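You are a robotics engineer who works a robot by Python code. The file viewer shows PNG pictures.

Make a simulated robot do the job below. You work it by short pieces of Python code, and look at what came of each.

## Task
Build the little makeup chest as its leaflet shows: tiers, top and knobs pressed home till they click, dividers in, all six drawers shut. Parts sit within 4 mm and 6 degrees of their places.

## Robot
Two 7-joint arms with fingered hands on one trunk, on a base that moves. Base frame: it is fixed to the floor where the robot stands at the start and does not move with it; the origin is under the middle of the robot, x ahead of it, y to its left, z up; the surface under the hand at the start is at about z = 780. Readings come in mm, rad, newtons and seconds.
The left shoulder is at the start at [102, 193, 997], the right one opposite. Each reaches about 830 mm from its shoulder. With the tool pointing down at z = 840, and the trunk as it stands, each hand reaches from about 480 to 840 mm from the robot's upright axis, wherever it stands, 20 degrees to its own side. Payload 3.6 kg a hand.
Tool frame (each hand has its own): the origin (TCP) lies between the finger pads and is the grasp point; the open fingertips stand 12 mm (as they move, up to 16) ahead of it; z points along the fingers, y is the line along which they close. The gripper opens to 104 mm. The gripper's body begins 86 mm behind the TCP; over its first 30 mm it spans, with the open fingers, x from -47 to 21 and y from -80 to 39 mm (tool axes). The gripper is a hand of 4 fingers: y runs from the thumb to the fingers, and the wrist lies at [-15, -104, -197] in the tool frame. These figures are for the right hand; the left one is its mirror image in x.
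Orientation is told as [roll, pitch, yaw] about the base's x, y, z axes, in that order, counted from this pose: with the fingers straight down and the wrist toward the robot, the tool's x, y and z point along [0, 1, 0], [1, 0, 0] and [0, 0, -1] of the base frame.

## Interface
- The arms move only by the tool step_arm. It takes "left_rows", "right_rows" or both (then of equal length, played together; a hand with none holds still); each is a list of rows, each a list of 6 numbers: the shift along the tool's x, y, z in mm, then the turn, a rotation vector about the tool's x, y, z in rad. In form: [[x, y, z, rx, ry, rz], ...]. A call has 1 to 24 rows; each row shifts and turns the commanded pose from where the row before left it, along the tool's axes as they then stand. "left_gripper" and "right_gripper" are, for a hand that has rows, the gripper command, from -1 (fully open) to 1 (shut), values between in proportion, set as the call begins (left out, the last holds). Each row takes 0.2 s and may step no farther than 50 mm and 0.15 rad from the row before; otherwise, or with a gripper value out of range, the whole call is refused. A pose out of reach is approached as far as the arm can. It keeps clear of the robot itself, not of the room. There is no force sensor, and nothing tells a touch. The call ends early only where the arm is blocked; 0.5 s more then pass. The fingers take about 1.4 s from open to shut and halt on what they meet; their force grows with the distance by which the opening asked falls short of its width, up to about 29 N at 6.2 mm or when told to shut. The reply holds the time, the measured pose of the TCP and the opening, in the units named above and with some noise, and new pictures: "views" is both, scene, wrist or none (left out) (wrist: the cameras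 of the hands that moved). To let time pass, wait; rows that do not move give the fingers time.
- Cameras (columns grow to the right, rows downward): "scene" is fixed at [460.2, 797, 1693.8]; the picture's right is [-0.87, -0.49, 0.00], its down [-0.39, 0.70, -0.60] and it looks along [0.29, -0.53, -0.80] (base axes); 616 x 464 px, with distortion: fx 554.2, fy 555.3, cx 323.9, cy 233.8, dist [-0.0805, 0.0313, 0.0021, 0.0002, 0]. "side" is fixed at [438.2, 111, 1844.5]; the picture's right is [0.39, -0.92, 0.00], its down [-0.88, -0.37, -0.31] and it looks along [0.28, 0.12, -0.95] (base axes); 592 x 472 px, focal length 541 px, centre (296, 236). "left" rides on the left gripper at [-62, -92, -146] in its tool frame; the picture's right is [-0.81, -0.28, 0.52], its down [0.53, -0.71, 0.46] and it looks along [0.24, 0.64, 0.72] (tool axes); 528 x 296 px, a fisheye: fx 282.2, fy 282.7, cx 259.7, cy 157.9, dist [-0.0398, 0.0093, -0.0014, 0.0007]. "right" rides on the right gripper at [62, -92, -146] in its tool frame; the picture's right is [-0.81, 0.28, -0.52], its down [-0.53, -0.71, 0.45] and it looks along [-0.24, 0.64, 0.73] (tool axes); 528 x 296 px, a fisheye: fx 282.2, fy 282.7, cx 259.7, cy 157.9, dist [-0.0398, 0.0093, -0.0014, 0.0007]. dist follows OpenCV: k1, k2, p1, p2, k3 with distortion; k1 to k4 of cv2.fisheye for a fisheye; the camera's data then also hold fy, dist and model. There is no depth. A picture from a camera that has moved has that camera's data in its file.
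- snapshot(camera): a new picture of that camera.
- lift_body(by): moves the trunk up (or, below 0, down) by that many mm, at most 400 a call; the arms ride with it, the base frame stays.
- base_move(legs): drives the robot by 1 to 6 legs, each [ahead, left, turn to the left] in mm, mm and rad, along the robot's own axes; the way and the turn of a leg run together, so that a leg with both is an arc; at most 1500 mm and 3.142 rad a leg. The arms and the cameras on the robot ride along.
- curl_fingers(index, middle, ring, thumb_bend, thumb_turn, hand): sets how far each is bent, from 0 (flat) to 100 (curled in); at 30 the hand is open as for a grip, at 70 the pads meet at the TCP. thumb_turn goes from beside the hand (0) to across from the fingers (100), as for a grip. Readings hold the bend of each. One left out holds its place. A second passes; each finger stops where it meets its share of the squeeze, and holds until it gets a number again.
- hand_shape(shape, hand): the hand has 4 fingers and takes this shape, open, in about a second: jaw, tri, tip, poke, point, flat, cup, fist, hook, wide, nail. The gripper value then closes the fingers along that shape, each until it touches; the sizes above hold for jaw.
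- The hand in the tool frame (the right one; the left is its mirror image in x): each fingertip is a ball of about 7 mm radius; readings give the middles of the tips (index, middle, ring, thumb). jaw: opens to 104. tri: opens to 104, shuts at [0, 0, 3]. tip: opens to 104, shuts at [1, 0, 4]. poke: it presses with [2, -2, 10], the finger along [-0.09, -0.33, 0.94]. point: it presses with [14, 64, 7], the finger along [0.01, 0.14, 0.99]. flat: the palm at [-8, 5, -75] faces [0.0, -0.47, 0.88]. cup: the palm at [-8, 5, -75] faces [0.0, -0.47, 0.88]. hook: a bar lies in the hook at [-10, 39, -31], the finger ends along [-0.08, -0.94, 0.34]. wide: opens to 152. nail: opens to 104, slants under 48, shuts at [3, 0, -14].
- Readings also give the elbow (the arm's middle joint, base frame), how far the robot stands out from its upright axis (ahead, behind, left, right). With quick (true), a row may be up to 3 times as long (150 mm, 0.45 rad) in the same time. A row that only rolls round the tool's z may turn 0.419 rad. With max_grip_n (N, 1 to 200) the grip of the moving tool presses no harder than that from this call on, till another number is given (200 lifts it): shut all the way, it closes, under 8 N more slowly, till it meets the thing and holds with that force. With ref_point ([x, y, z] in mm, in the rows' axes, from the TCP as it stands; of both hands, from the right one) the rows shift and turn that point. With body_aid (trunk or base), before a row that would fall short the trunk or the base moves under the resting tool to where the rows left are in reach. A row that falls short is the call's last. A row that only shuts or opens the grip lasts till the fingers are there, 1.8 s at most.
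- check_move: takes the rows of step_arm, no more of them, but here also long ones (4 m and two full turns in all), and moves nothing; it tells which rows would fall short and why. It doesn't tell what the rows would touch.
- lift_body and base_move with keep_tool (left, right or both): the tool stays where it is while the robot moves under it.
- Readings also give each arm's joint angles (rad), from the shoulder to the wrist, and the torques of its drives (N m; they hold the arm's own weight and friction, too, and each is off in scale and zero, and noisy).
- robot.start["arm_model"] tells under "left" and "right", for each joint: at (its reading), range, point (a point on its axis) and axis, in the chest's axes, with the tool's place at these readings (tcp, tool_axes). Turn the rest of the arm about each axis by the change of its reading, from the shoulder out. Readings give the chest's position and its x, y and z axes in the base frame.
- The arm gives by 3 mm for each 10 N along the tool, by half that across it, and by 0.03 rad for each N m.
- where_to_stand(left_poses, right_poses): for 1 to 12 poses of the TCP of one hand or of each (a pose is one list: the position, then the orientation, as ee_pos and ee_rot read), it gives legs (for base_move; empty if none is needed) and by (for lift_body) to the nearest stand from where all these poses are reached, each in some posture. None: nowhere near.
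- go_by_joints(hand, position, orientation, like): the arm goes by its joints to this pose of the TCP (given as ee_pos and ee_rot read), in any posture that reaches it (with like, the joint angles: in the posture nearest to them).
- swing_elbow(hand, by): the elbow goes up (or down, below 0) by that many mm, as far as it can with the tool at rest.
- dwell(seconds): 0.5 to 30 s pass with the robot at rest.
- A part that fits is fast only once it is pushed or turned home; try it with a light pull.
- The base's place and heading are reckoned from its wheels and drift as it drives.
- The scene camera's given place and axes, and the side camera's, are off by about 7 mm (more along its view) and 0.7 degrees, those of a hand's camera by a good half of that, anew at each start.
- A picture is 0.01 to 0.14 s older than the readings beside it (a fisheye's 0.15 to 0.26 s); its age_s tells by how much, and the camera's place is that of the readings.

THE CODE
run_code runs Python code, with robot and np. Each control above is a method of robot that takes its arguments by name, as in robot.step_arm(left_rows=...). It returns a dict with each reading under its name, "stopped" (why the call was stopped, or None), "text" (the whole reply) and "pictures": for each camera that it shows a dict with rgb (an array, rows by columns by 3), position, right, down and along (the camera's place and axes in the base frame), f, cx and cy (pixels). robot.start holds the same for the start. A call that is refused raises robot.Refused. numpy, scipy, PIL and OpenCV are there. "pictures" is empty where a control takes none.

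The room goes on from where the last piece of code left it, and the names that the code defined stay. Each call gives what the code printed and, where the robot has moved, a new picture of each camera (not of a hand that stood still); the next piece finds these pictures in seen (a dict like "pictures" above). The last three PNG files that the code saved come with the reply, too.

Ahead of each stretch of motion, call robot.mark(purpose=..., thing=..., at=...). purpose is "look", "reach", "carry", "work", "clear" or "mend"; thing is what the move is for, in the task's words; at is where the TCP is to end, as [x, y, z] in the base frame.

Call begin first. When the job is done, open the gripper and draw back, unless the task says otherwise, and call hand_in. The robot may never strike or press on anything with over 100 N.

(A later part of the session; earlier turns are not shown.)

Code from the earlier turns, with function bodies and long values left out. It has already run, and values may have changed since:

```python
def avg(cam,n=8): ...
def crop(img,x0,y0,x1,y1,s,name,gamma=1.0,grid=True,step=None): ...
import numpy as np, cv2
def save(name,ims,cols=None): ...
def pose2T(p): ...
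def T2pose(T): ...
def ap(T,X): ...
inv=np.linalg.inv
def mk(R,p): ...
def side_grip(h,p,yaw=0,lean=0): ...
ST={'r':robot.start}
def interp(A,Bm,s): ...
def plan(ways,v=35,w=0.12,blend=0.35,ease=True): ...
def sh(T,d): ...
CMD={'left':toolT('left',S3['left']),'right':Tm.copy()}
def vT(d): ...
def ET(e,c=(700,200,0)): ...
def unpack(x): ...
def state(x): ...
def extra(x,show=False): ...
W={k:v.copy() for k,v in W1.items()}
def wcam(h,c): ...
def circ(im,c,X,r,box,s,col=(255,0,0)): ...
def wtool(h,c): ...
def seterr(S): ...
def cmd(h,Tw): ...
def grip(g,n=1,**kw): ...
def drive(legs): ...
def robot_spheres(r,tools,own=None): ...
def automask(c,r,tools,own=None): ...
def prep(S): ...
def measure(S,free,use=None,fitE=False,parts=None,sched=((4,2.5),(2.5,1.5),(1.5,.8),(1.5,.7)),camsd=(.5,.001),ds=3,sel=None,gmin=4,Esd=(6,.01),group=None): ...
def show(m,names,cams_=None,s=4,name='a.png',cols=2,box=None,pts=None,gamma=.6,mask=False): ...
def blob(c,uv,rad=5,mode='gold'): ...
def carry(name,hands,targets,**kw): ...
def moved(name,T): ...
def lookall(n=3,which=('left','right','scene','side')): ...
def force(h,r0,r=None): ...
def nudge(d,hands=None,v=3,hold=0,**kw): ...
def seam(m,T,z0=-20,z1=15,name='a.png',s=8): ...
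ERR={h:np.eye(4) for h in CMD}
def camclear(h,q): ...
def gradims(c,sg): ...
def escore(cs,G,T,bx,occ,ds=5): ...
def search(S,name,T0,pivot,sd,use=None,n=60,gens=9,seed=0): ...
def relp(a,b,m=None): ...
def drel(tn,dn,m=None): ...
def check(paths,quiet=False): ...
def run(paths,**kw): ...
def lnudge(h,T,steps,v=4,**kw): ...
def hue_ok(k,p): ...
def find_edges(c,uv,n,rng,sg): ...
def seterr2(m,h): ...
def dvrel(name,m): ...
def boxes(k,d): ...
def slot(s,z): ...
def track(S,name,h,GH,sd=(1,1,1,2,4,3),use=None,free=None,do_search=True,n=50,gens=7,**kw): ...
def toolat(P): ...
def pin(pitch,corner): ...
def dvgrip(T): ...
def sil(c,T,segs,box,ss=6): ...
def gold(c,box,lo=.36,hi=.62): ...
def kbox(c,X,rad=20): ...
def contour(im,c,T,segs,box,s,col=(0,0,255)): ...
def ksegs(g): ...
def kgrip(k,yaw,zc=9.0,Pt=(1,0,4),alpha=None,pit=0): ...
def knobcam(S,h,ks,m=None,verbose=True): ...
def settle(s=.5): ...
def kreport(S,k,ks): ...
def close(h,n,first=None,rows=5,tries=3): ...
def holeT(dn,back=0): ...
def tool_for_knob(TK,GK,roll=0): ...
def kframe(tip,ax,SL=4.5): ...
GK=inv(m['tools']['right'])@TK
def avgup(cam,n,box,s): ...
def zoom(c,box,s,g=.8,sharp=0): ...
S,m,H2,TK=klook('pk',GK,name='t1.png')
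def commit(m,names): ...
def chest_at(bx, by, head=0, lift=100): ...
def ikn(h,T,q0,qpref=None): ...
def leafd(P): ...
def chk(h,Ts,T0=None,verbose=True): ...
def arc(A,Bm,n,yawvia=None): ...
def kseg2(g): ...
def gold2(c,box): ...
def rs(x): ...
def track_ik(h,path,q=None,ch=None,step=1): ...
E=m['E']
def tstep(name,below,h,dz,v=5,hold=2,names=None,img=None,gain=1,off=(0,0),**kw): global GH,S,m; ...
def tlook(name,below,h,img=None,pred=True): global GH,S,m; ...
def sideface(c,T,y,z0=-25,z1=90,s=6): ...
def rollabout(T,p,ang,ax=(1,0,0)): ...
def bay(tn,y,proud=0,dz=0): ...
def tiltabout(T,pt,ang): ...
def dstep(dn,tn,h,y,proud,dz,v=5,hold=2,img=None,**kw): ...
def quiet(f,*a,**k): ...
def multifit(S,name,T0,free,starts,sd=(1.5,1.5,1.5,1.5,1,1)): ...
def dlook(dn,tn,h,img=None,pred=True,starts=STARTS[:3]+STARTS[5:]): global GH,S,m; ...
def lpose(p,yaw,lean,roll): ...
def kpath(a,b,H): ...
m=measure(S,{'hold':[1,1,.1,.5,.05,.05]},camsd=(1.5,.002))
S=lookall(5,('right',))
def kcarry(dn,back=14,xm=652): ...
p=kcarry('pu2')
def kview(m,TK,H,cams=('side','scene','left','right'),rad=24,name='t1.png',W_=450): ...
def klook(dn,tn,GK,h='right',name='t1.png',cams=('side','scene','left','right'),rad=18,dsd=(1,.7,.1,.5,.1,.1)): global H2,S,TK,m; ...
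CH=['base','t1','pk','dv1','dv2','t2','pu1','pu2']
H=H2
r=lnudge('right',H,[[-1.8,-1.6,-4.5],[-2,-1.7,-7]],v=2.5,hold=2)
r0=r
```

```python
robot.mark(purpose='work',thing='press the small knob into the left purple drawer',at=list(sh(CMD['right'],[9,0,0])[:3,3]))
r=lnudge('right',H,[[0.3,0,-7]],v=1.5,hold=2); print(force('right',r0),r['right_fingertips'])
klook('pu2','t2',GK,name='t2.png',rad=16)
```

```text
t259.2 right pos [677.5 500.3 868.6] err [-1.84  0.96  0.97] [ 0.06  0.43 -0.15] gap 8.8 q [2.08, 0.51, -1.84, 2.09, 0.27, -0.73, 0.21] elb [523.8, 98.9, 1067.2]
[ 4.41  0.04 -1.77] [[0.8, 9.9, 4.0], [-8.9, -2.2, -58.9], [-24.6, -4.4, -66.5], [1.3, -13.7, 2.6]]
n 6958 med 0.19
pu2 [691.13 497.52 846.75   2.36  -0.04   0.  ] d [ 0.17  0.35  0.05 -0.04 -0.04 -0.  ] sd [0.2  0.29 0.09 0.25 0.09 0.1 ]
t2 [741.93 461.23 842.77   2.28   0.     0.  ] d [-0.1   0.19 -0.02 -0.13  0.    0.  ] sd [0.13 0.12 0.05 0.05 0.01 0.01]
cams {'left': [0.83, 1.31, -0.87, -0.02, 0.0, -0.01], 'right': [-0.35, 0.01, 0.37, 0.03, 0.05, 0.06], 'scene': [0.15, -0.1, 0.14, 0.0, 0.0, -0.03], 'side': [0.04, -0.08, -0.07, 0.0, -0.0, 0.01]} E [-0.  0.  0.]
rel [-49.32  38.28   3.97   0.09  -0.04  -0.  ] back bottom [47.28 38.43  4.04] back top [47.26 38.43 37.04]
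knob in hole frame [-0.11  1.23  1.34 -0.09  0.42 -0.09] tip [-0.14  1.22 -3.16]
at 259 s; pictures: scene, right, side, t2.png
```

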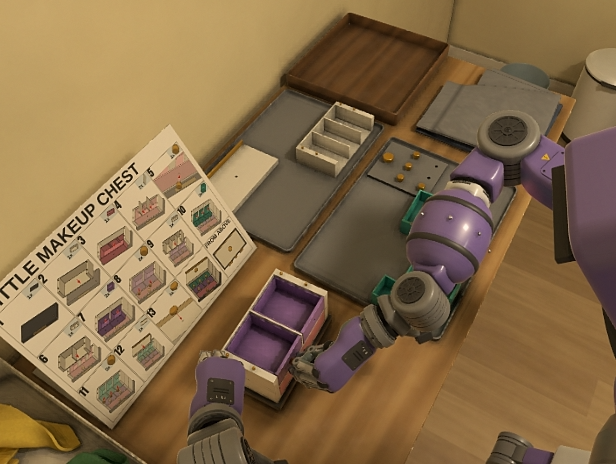

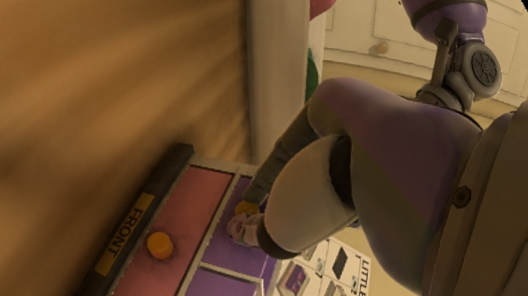

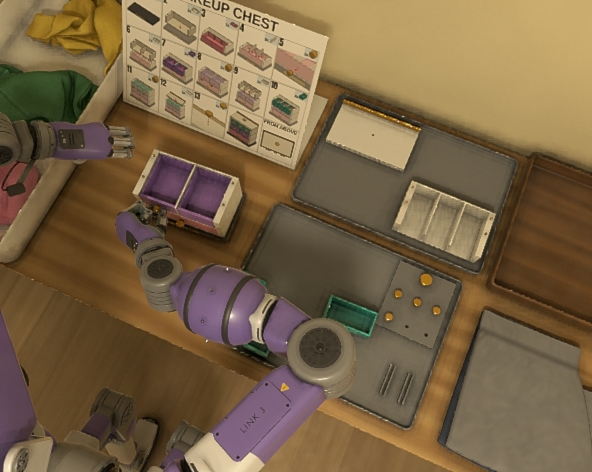

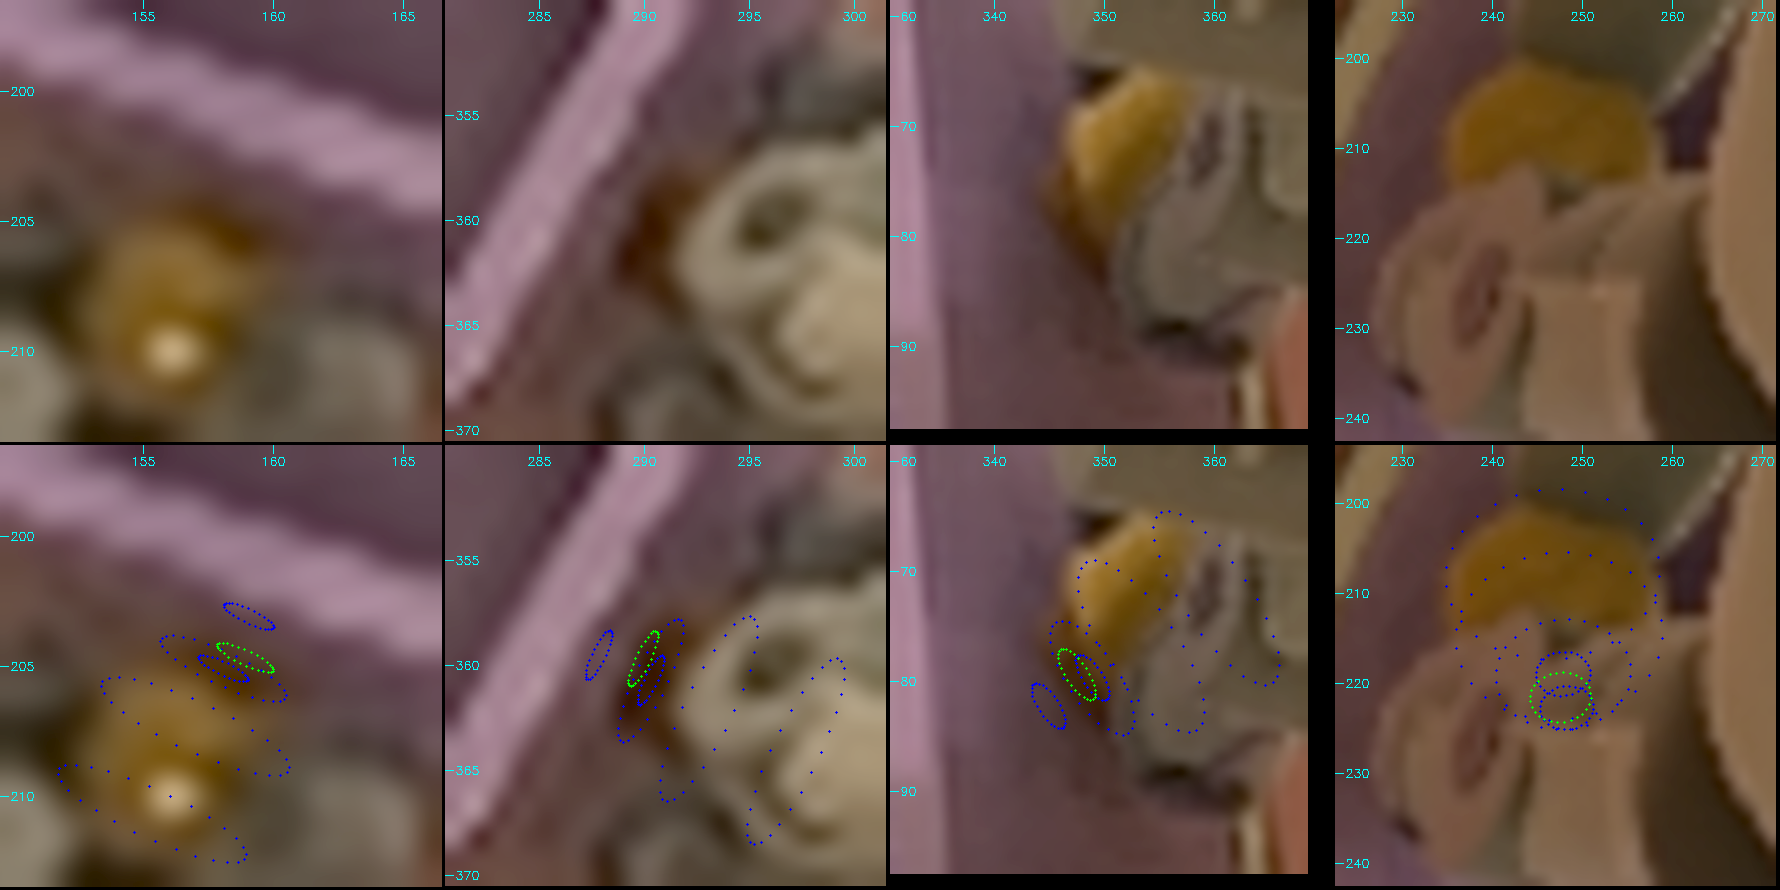

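```python
Sa=S
r=lnudge('right',H,[[0,-.5,-3.3]],v=1.2,hold=2,grip={'right':1},max_grip_n=14); print(force('right',r0),r['right_fingertips'])
klook('pu2','t2',GK,name='t1.png',rad=16); Sb=S
def cmpk(Ss,H,name='a.png'):
    c=m['cams']['left']; b=kbox(c,ap(H,[0,0,6]),14); save(name,[zoom(x['left'],b,18,.7,.5) for x in Ss],len(Ss))
cmpk([Sa,Sb],H)
```

```text
t260.4 right pos [678.  500.6 869.3] err [-4.66  1.59  1.67] [-0.01  0.48 -0.04] gap 9.1 q [2.08, 0.51, -1.84, 2.08, 0.28, -0.72, 0.21] elb [522.6, 96.4, 1068.3]
[ 8.12 -0.79 -0.62] [[0.8, 9.9, 4.0], [-8.9, -2.2, -58.9], [-24.6, -4.4, -66.5], [1.7, -12.6, 2.8]]
n 6802 med 0.192
pu2 [691.16 497.61 846.73   2.33  -0.01   0.  ] d [ 0.2   0.44  0.03 -0.08 -0.01  0.  ] sd [0.2  0.29 0.09 0.26 0.09 0.1 ]
t2 [741.91 461.24 842.77   2.27   0.     0.  ] d [-0.11  0.2  -0.02 -0.13  0.    0.  ] sd [0.13 0.12 0.05 0.06 0.01 0.01]
cams {'left': [0.17, 0.96, 1.28, 0.05, 0.06, -0.06], 'right': [1.03, -0.29, -1.58, 0.06, -0.03, 0.06], 'scene': [0.16, -0.09, 0.13, 0.01, 0.0, -0.03], 'side': [0.03, -0.07, -0.07, 0.0, -0.0, 0.01]} E [-0. -0. -0.]
rel [-49.27  38.36   3.95   0.05  -0.02  -0.  ] back bottom [47.33 38.45  3.98] back top [47.32 38.45 36.98]
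knob in hole frame [ 1.97  1.12  0.85 -0.03  0.63  0.13] tip [ 1.92  1.13 -3.65]
at 260 s; pictures: scene, side, t1.png, a.png
```

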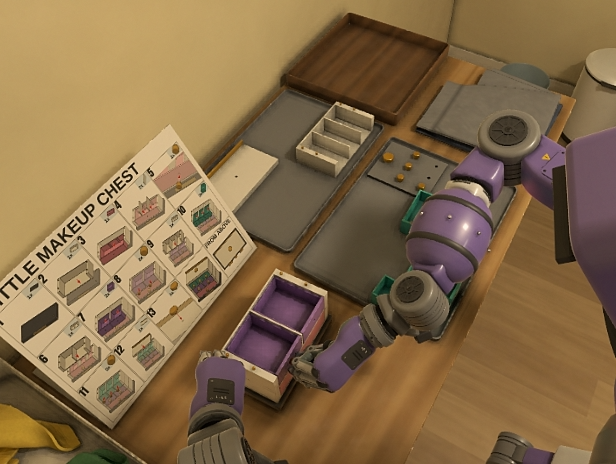

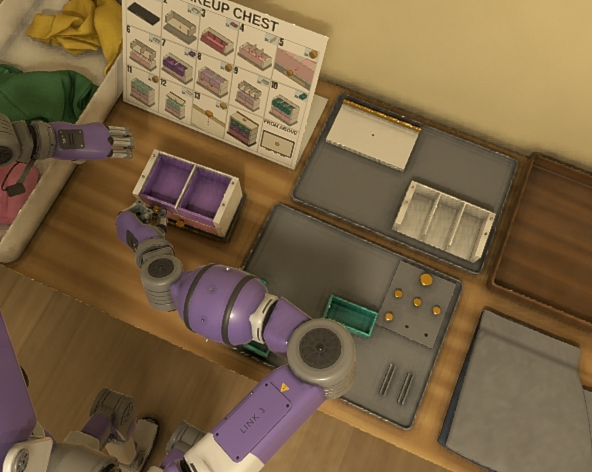

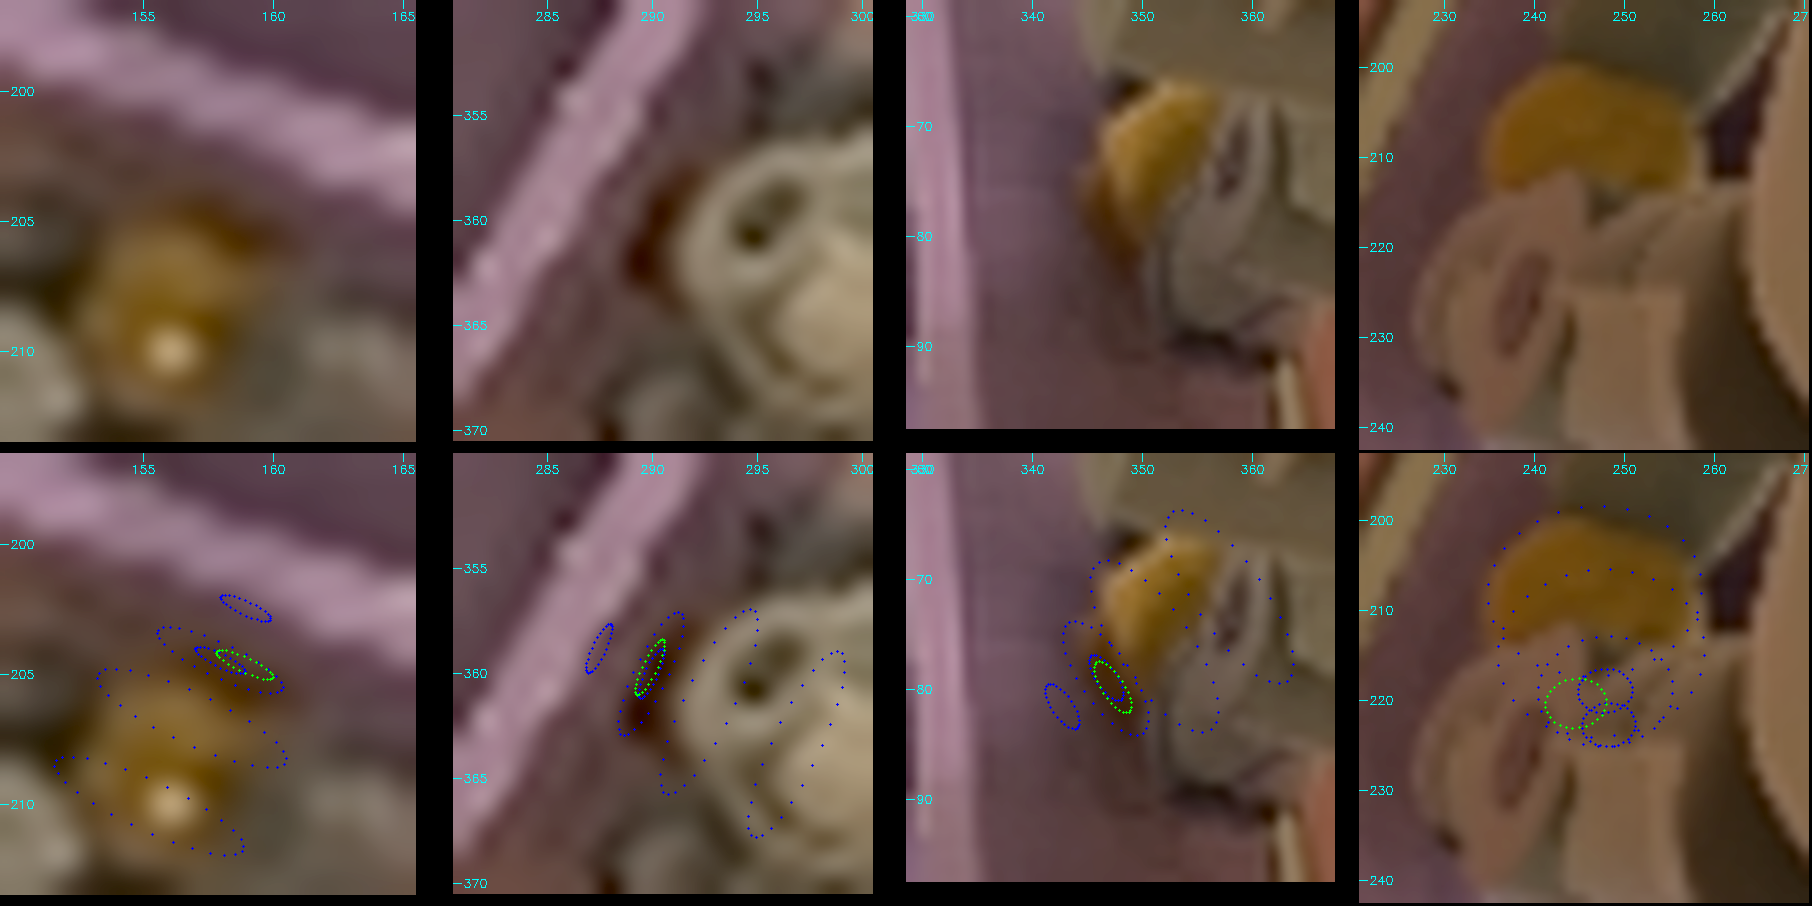

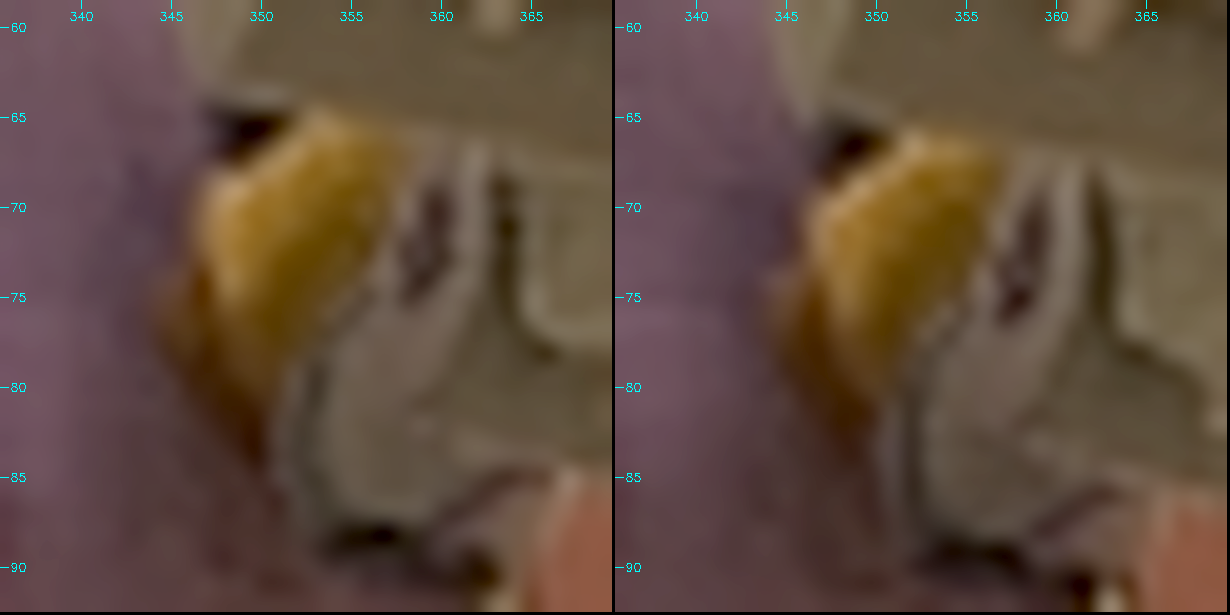

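```python
Hp=pose2T(m['W']['t1'])@mk(np.array([[0,0,-1.],[0,1,0],[1,0,0]]),[-49.6,-1.6,22.8])
ims=[]
for k in('left','right','side','scene'):
    c=m['cams'][k]; b=kbox(c,ap(Hp,[0,0,7]),14); s_=int(450/(b[2]-b[0])); im=crop(c,*b,s_,None,.7); ims.append(im); ims.append(contour(im.copy(),c,Hp,[(0,5,0,5),(5,7.5,13,7.5)],b,s_))
save('t2.png',ims[::2]+ims[1::2],4)
```

```text
at 260 s; pictures: t2.png
```

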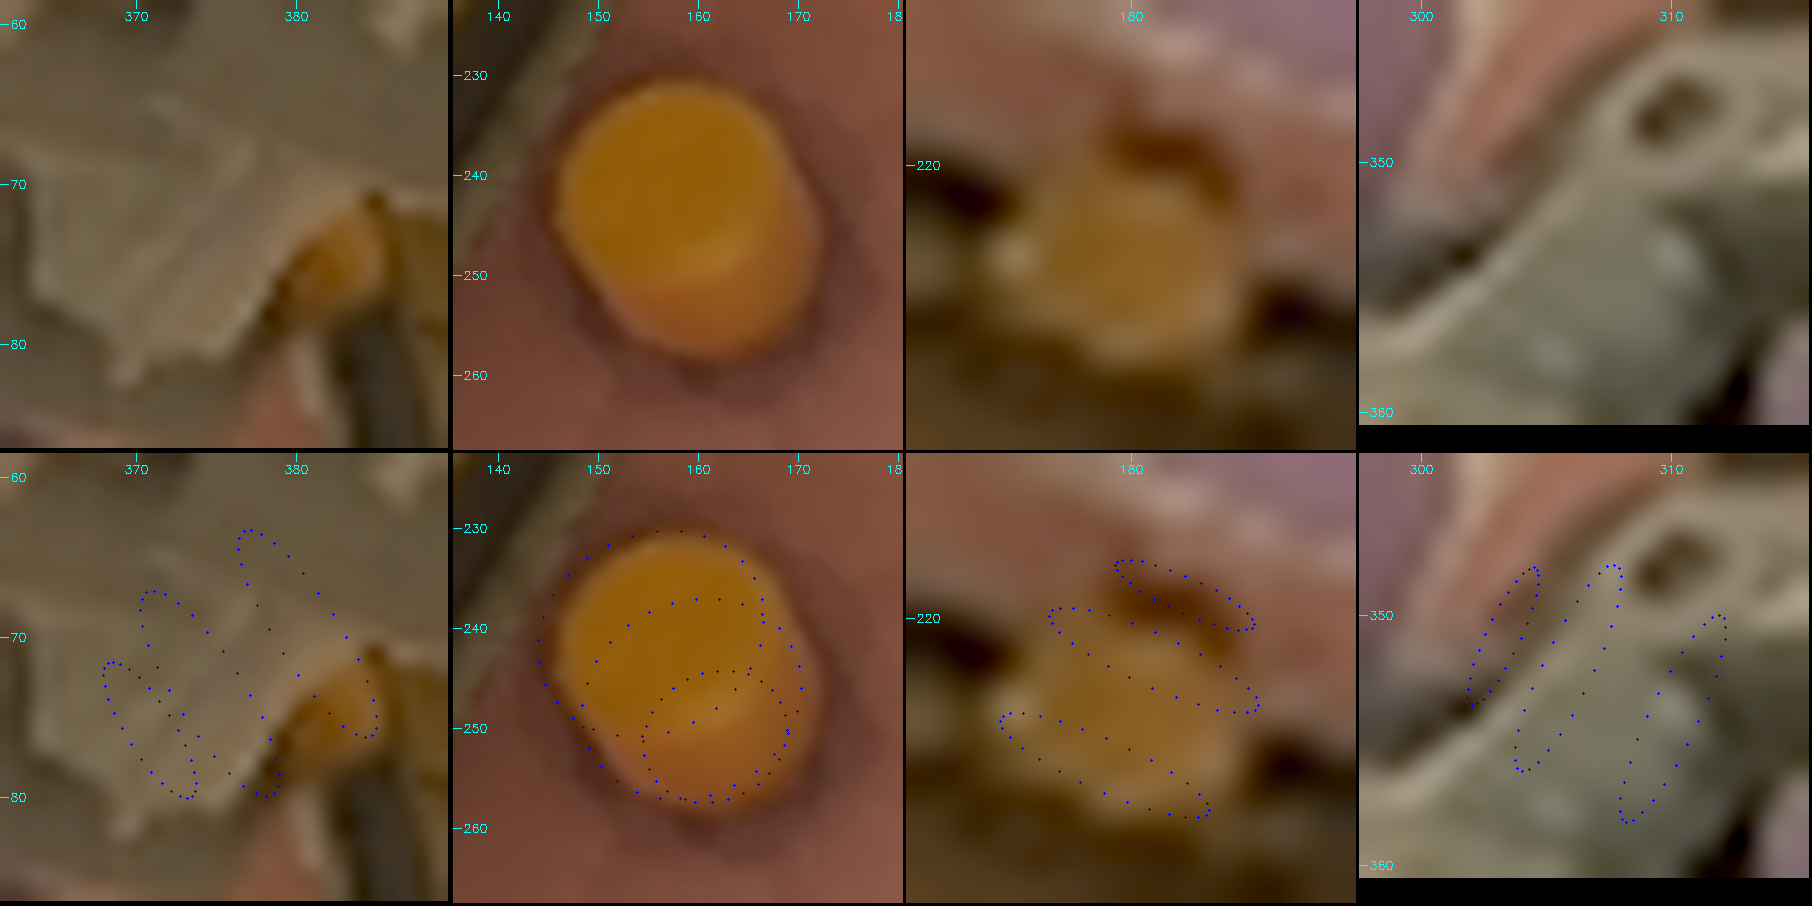

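```python
seterr2(m,'left'); T2_=pose2T(m['W']['t2']); Lpark=CMD['left'].copy()
Lg=T2_@side_grip('left',[0,81.5,28],0,12)
robot.mark(purpose='reach',thing='left purple drawer, to hold it for the pull test of its knob',at=list((inv(E)@Lg)[:3,3]))
Rp=CMD['right'].copy(); Rn=sh(Rp,inv(E)[:3,:3]@H[:3,:3]@[0,0,4.2])
p=plan({'left':[cmd('left',sh(Lg,[0,25,48])),cmd('left',sh(Lg,[0,0,36])),cmd('left',Lg)],'right':[interp(Rp,Rn,.6),Rn,Rn]},v=[20,14,10],w=.1,blend=.4)
for T in p['left']: print(ap(inv(T2_)@E@T@ERR['left'],np.array(ST['r']['left_fingertips'])[[0,3]]).round().tolist(),end=' ')
print(track_ik('left',p['left'])[-1]); check(p)
```

```text
[[10.0, 120.0, 62.0], [-2.0, 169.0, 56.0]] [[7.0, 111.0, 64.0], [-1.0, 162.0, 60.0]] [[4.0, 103.0, 66.0], [-0.0, 154.0, 64.0]] [[1.0, 95.0, 68.0], [1.0, 146.0, 68.0]] [[-2.0, 86.0, 70.0], [2.0, 137.0, 71.0]] [[-4.0, 77.0, 68.0], [2.0, 127.0, 70.0]] [[-5.0, 65.0, 63.0], [2.0, 116.0, 65.0]] [[-5.0, 58.0, 55.0], [1.0, 109.0, 58.0]] [[-5.0, 57.0, 46.0], [1.0, 108.0, 48.0]] [[-5.0, 57.0, 37.0], [1.0, 108.0, 39.0]] [[-5.0, 57.0, 27.0], [1.0, 108.0, 30.0]] [[-5.0, 57.0, 23.0], [1.0, 108.0, 25.0]] ([1.64, 0.67, -0.85, 1.52, 1.52, -1.36, -0.95], np.float64(0.0), [469.0, 789.0, 985.0], 67)
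12 rows: every row is in reach
at 260 s; pictures: scene, side
```

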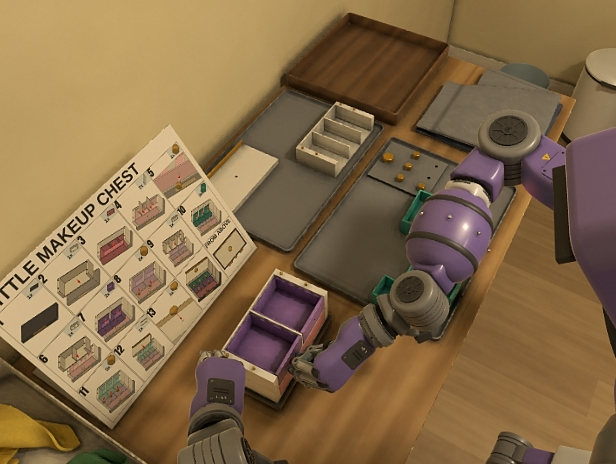

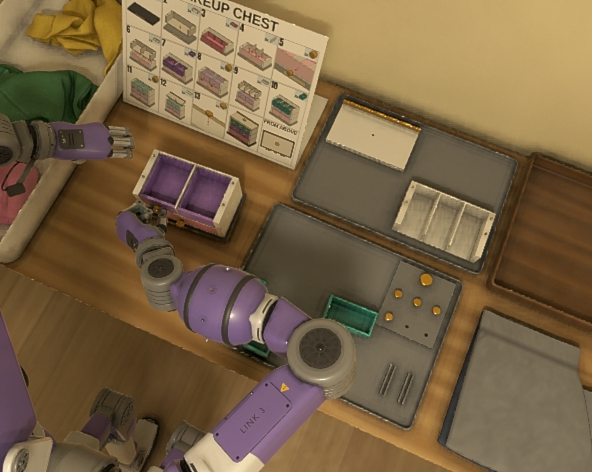

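```python
r=run(p,hold=1); print(force('right',r0))
Rc=sh(CMD['right'],inv(E)[:3,:3]@H[:3,:3]@[0,2.2,0])
r=run({'left':[CMD['left']]*6,'right':[CMD['right']]*2+[interp(CMD['right'],Rc,.5)]+[Rc]*3},grip={'left':1},max_grip_n=14); print(force('right',r0),r['left_fingertips'],r['right_fingertips'])
```

```text
t263.2 left pos [739.5 545.9 872.7] err [-0.06 -1.11 -0.04] [ 0.12 -0.13 -0.09] gap 36.2 q [1.62, 0.66, -0.83, 1.51, 1.51, -1.36, -0.96] elb [468.4, 786.2, 983.8]
t263.2 right pos [677.5 500.4 868.8] err [-0.96  1.6   1.17] [ 0.24  0.34 -0.09] gap 9.6 q [2.09, 0.51, -1.86, 2.08, 0.25, -0.73, 0.23] elb [522.0, 101.4, 1071.9]
[ 4.4  -1.05 -1.73]
t269.5 left pos [739.6 546.4 872.9] err [ 0.04 -0.61  0.16] [ 0.12 -0.13 -0.09] gap 11.2 q [1.63, 0.66, -0.83, 1.51, 1.51, -1.36, -0.96] elb [468.1, 784.5, 983.0]
t269.5 right pos [677.  501.5 867.6] err [-1.35  0.5  -0.03] [ 0.12  0.44 -0.21] gap 9.0 q [2.09, 0.5, -1.85, 2.08, 0.26, -0.73, 0.23] elb [523.0, 103.4, 1070.7]
[ 4.46 -1.66 -0.52] [[-6.1, 10.9, 2.9], [11.2, 10.1, 3.4], [27.9, 11.0, -0.1], [-0.6, -14.3, 3.3]] [[1.1, 9.7, 4.3], [-8.9, -2.2, -58.9], [-24.6, -4.4, -66.5], [0.2, -12.3, 3.4]]
at 270 s; pictures: scene, left, side
```

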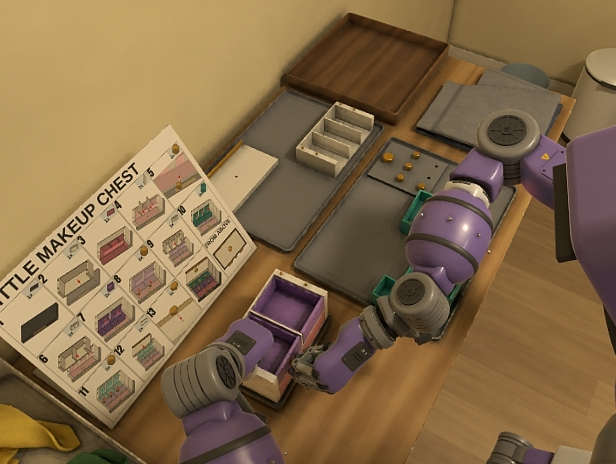

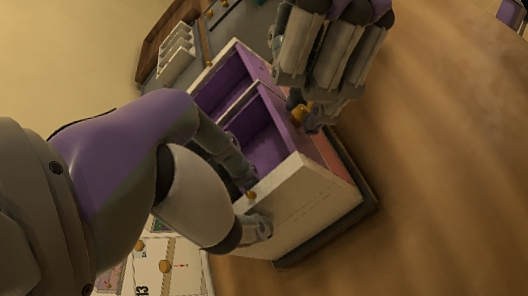

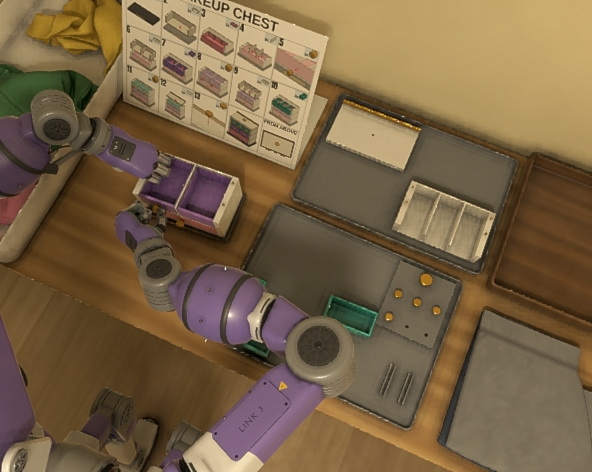

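```python
W['pu2']=T2pose(T2_@mk(np.eye(3),[-49.3,40.5,3.9])); klook('pu2','t2',GK,name='t1.png',rad=16,dsd=(1.5,1.5,.1,.5,.1,.1)); Sa=S; ma=m; r1=ST['r']
```

```text
n 6822 med 0.198
pu2 [691.   499.09 846.7    2.52   0.    -0.01] d [-0.04 -0.66  0.02  0.25 -0.   -0.01] sd [0.19 0.21 0.09 0.19 0.1  0.1 ]
t2 [742.22 461.24 842.77   2.25   0.     0.  ] d [ 0.19  0.2  -0.02 -0.16  0.    0.  ] sd [0.14 0.12 0.05 0.05 0.01 0.01]
cams {'left': [0.69, 1.45, -0.66, 0.01, 0.05, 0.0], 'right': [1.02, -0.17, -2.18, -0.03, -0.0, 0.05], 'scene': [0.15, -0.13, 0.17, 0.0, 0.0, -0.03], 'side': [0.03, -0.08, -0.11, 0.0, -0.01, 0.01]} E [-0.  0. -0.]
rel [-49.69  39.82   3.92   0.28  -0.    -0.01] back bottom [46.91 40.29  3.93] back top [46.91 40.29 36.93]
knob in hole frame [ 2.37  0.37  3.1  -0.15  0.42 -0.38] tip [ 2.34  0.34 -1.4 ]
at 287 s; pictures: t1.png
```

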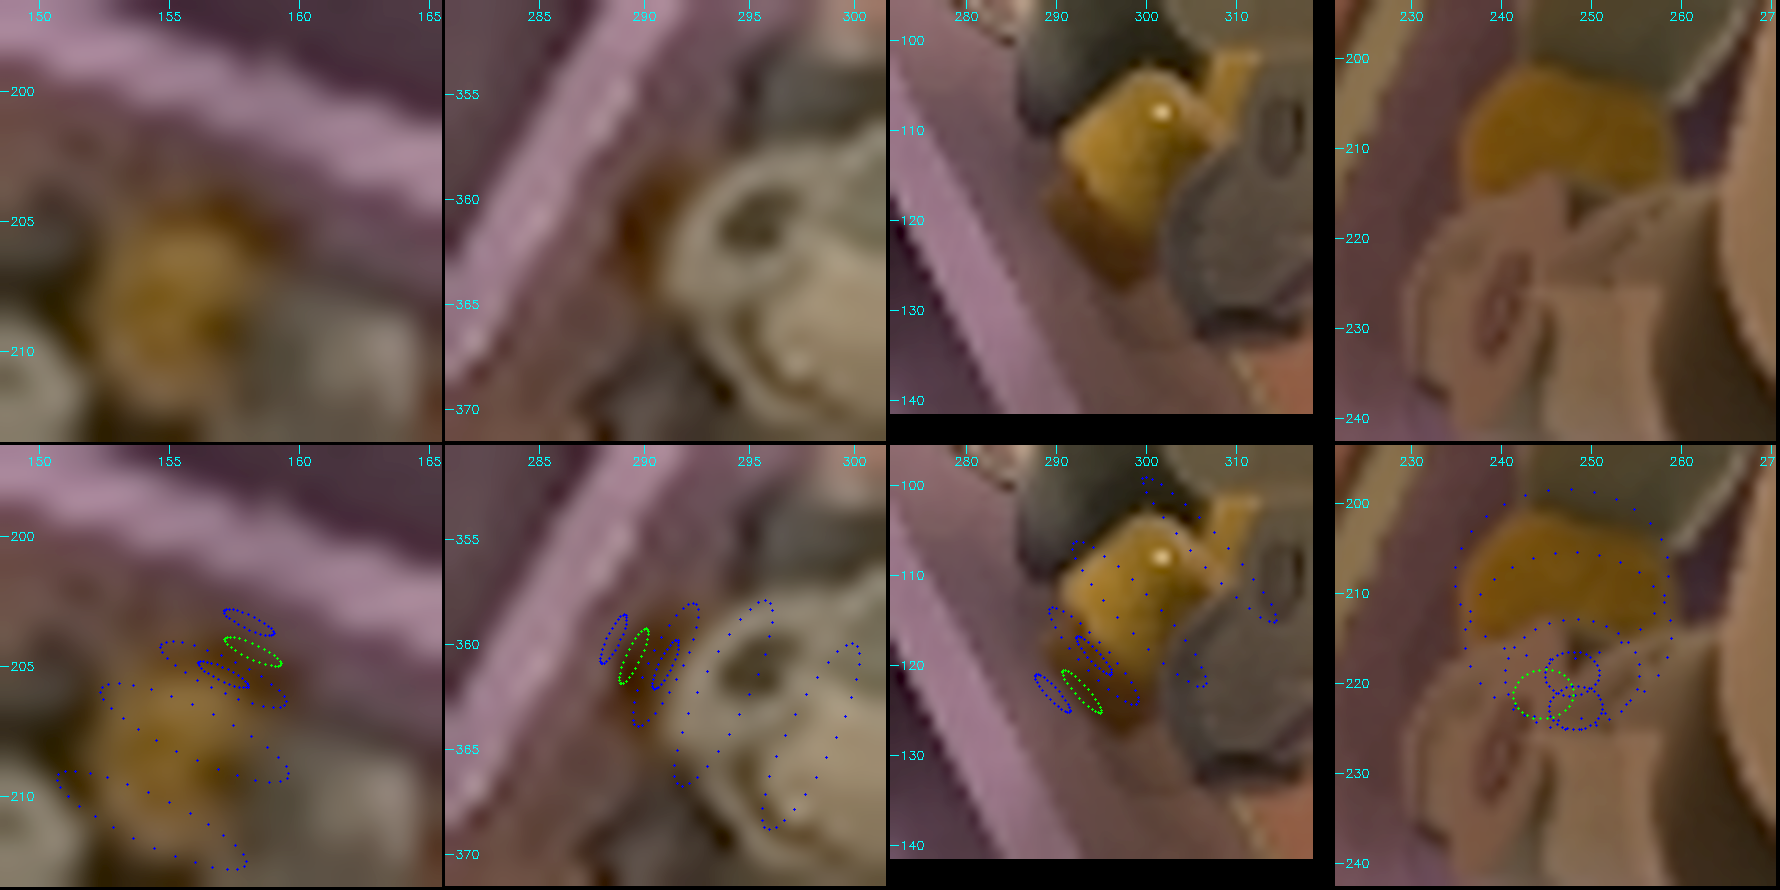

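```python
robot.mark(purpose='work',thing='light pull on the knob with its drawer held',at=list(sh(CMD['right'],[-6,0,0])[:3,3]))
r=lnudge('right',H,[[0,0,6]],v=1.5,hold=3); print(force('right',r0),force('left',r1),r['right_fingertips'])
Sb=lookall(6,('left','side','right'))
c=ma['cams']['left']; b=kbox(c,ap(H,[0,2,6]),16); b2=kbox(ma['cams']['side'],ap(H,[0,2,6]),16)
save('a.png',[zoom(x['left'],b,14,.7,.5) for x in(Sa,Sb)]+[zoom(x['side'],b2,30,.7,.5) for x in(Sa,Sb)],2)
```

```text
t289.4 right pos [673.  501.2 867.8] err [0.64 0.5  0.18] [-0.03  0.25 -0.27] gap 7.3 q [2.08, 0.51, -1.85, 2.1, 0.25, -0.75, 0.23] elb [523.8, 101.1, 1069.4]
[ 1.25  1.07 -1.25] [ 2.1  -1.36  0.09] [[10.9, 5.9, 3.3], [-8.9, -2.2, -58.9], [-24.6, -4.4, -66.5], [-4.0, -12.6, 2.6]]
at 298 s; pictures: scene, right, side, a.png
```

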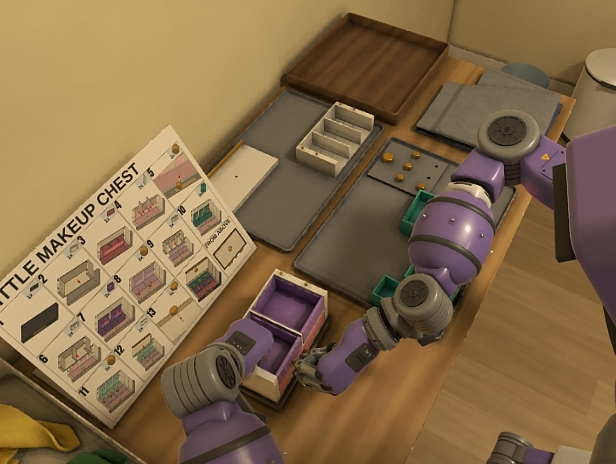

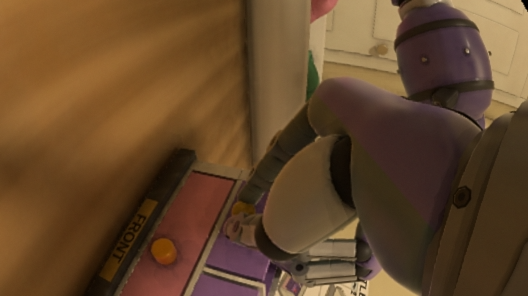

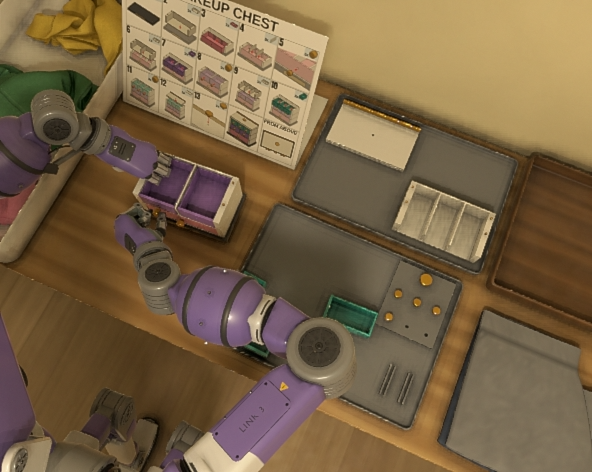

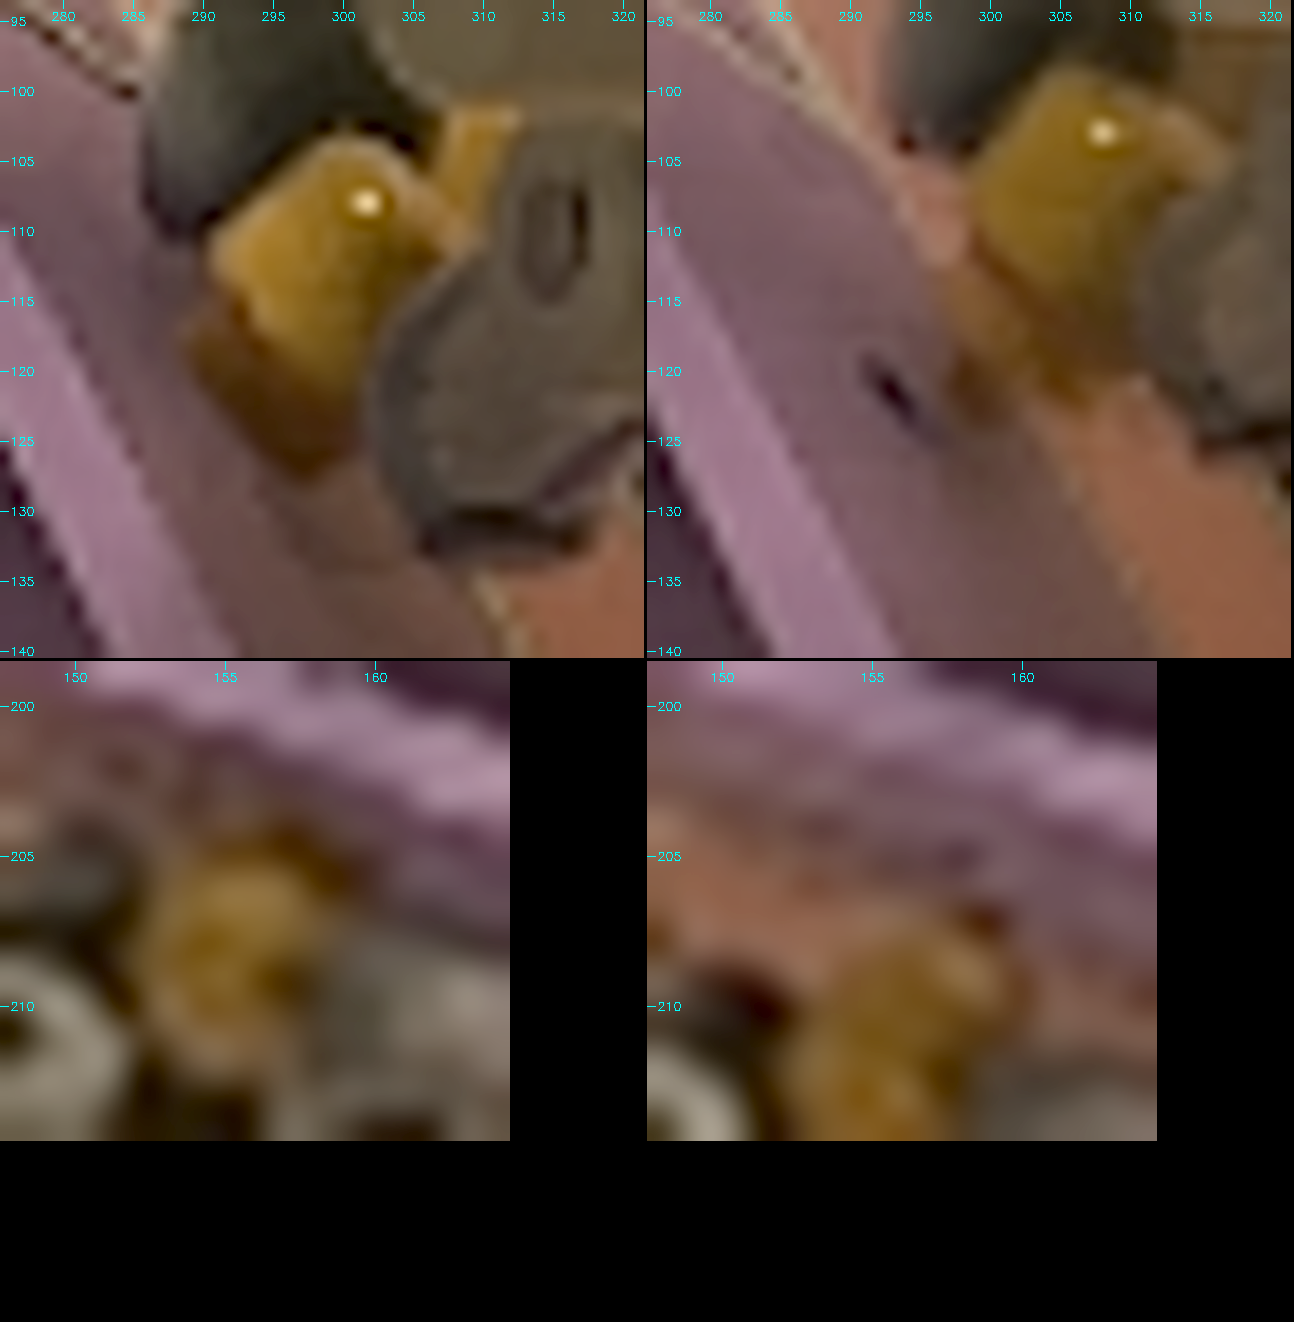

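```python
robot.mark(purpose='mend',thing='small knob that the pull freed: press it home again',at=list(sh(CMD['right'],[8,0,0])[:3,3]))
r=run({'right':[CMD['right']]*2},grip={'right':1},max_grip_n=9); print(r['right_fingertips'])
S=lookall(4); print(robot.snapshot(camera='right')['right_fingertips'])
save('t1.png',[zoom(S['left'],b,14,.7,.5),zoom(S['side'],b2,36,.7,.5),zoom(S['right'],(220,180,275,245),10,.7,.5)],3)
```

```text
t300.4 right pos [673.  501.3 867.7] err [0.64 0.6  0.08] [-0.03  0.25 -0.27] gap 9.6 q [2.08, 0.51, -1.85, 2.1, 0.25, -0.75, 0.23] elb [525.9, 101.0, 1070.2]
[[1.1, 9.0, 4.1], [-8.9, -2.2, -58.9], [-24.6, -4.4, -66.5], [3.2, -14.6, 2.2]]
Traceback (most recent call last):
  File "code161", line 3, in <module>
    S=lookall(4); print(robot.snapshot(camera='right')['right_fingertips'])
                        ~~~~~~~~~~~~~~~~~~~~~~~~~~~~~~^^^^^^^^^^^^^^^^^^^^
KeyError: 'right_fingertips'
at 309 s; pictures: scene, side
```

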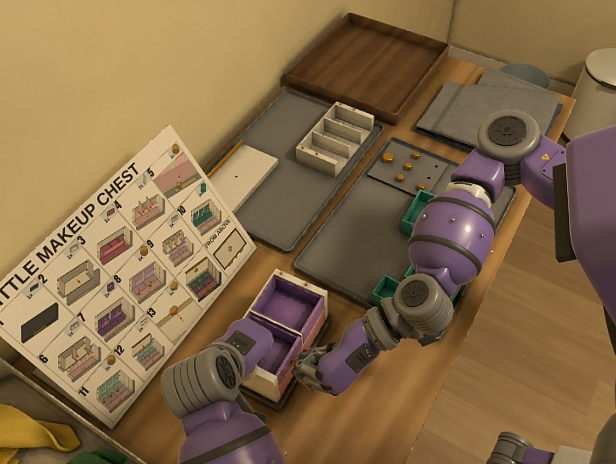

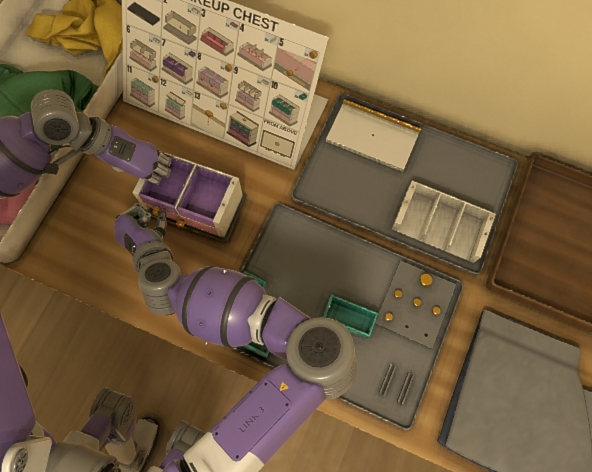

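```python
W['pu2']=m['W']['pu2']
ims=[]
for i in range(4):
    c=avg('left',1); ims.append(zoom(c,b,9,.7,.3))
for i in range(4):
    c=avg('right',1); ims.append(zoom(c,(220,180,275,245),7,.7,.3))
save('a.png',ims,4)
klook('pu2','t2',GK,name='t2.png',rad=16,dsd=(1,1,.1,.5,.1,.1))
```

```text
n 7211 med 0.209
pu2 [690.17 499.34 846.74   2.38  -0.03  -0.03] d [-0.84  0.25  0.04 -0.14 -0.03 -0.02] sd [0.18 0.2  0.09 0.18 0.09 0.1 ]
t2 [742.28 461.1  842.77   2.26   0.     0.  ] d [ 0.25  0.06 -0.02 -0.15  0.    0.  ] sd [0.13 0.12 0.05 0.05 0.01 0.01]
cams {'left': [0.78, 1.42, -0.7, -0.01, 0.04, 0.01], 'right': [-0.24, -0.61, -1.03, 0.03, 0.07, 0.03], 'scene': [0.14, -0.12, 0.17, 0.0, 0.0, -0.02], 'side': [0.03, -0.08, -0.13, 0.0, -0.01, 0.01]} E [-0.  0.  0.]
rel [-50.56  40.26   3.97   0.12  -0.03  -0.03] back bottom [46.04 40.46  4.03] back top [46.02 40.48 37.03]
knob in hole frame [-1.3   0.1   6.25 -0.13  0.38 -0.11] tip [-1.33  0.09  1.75]
at 331 s; pictures: a.png, t2.png
```

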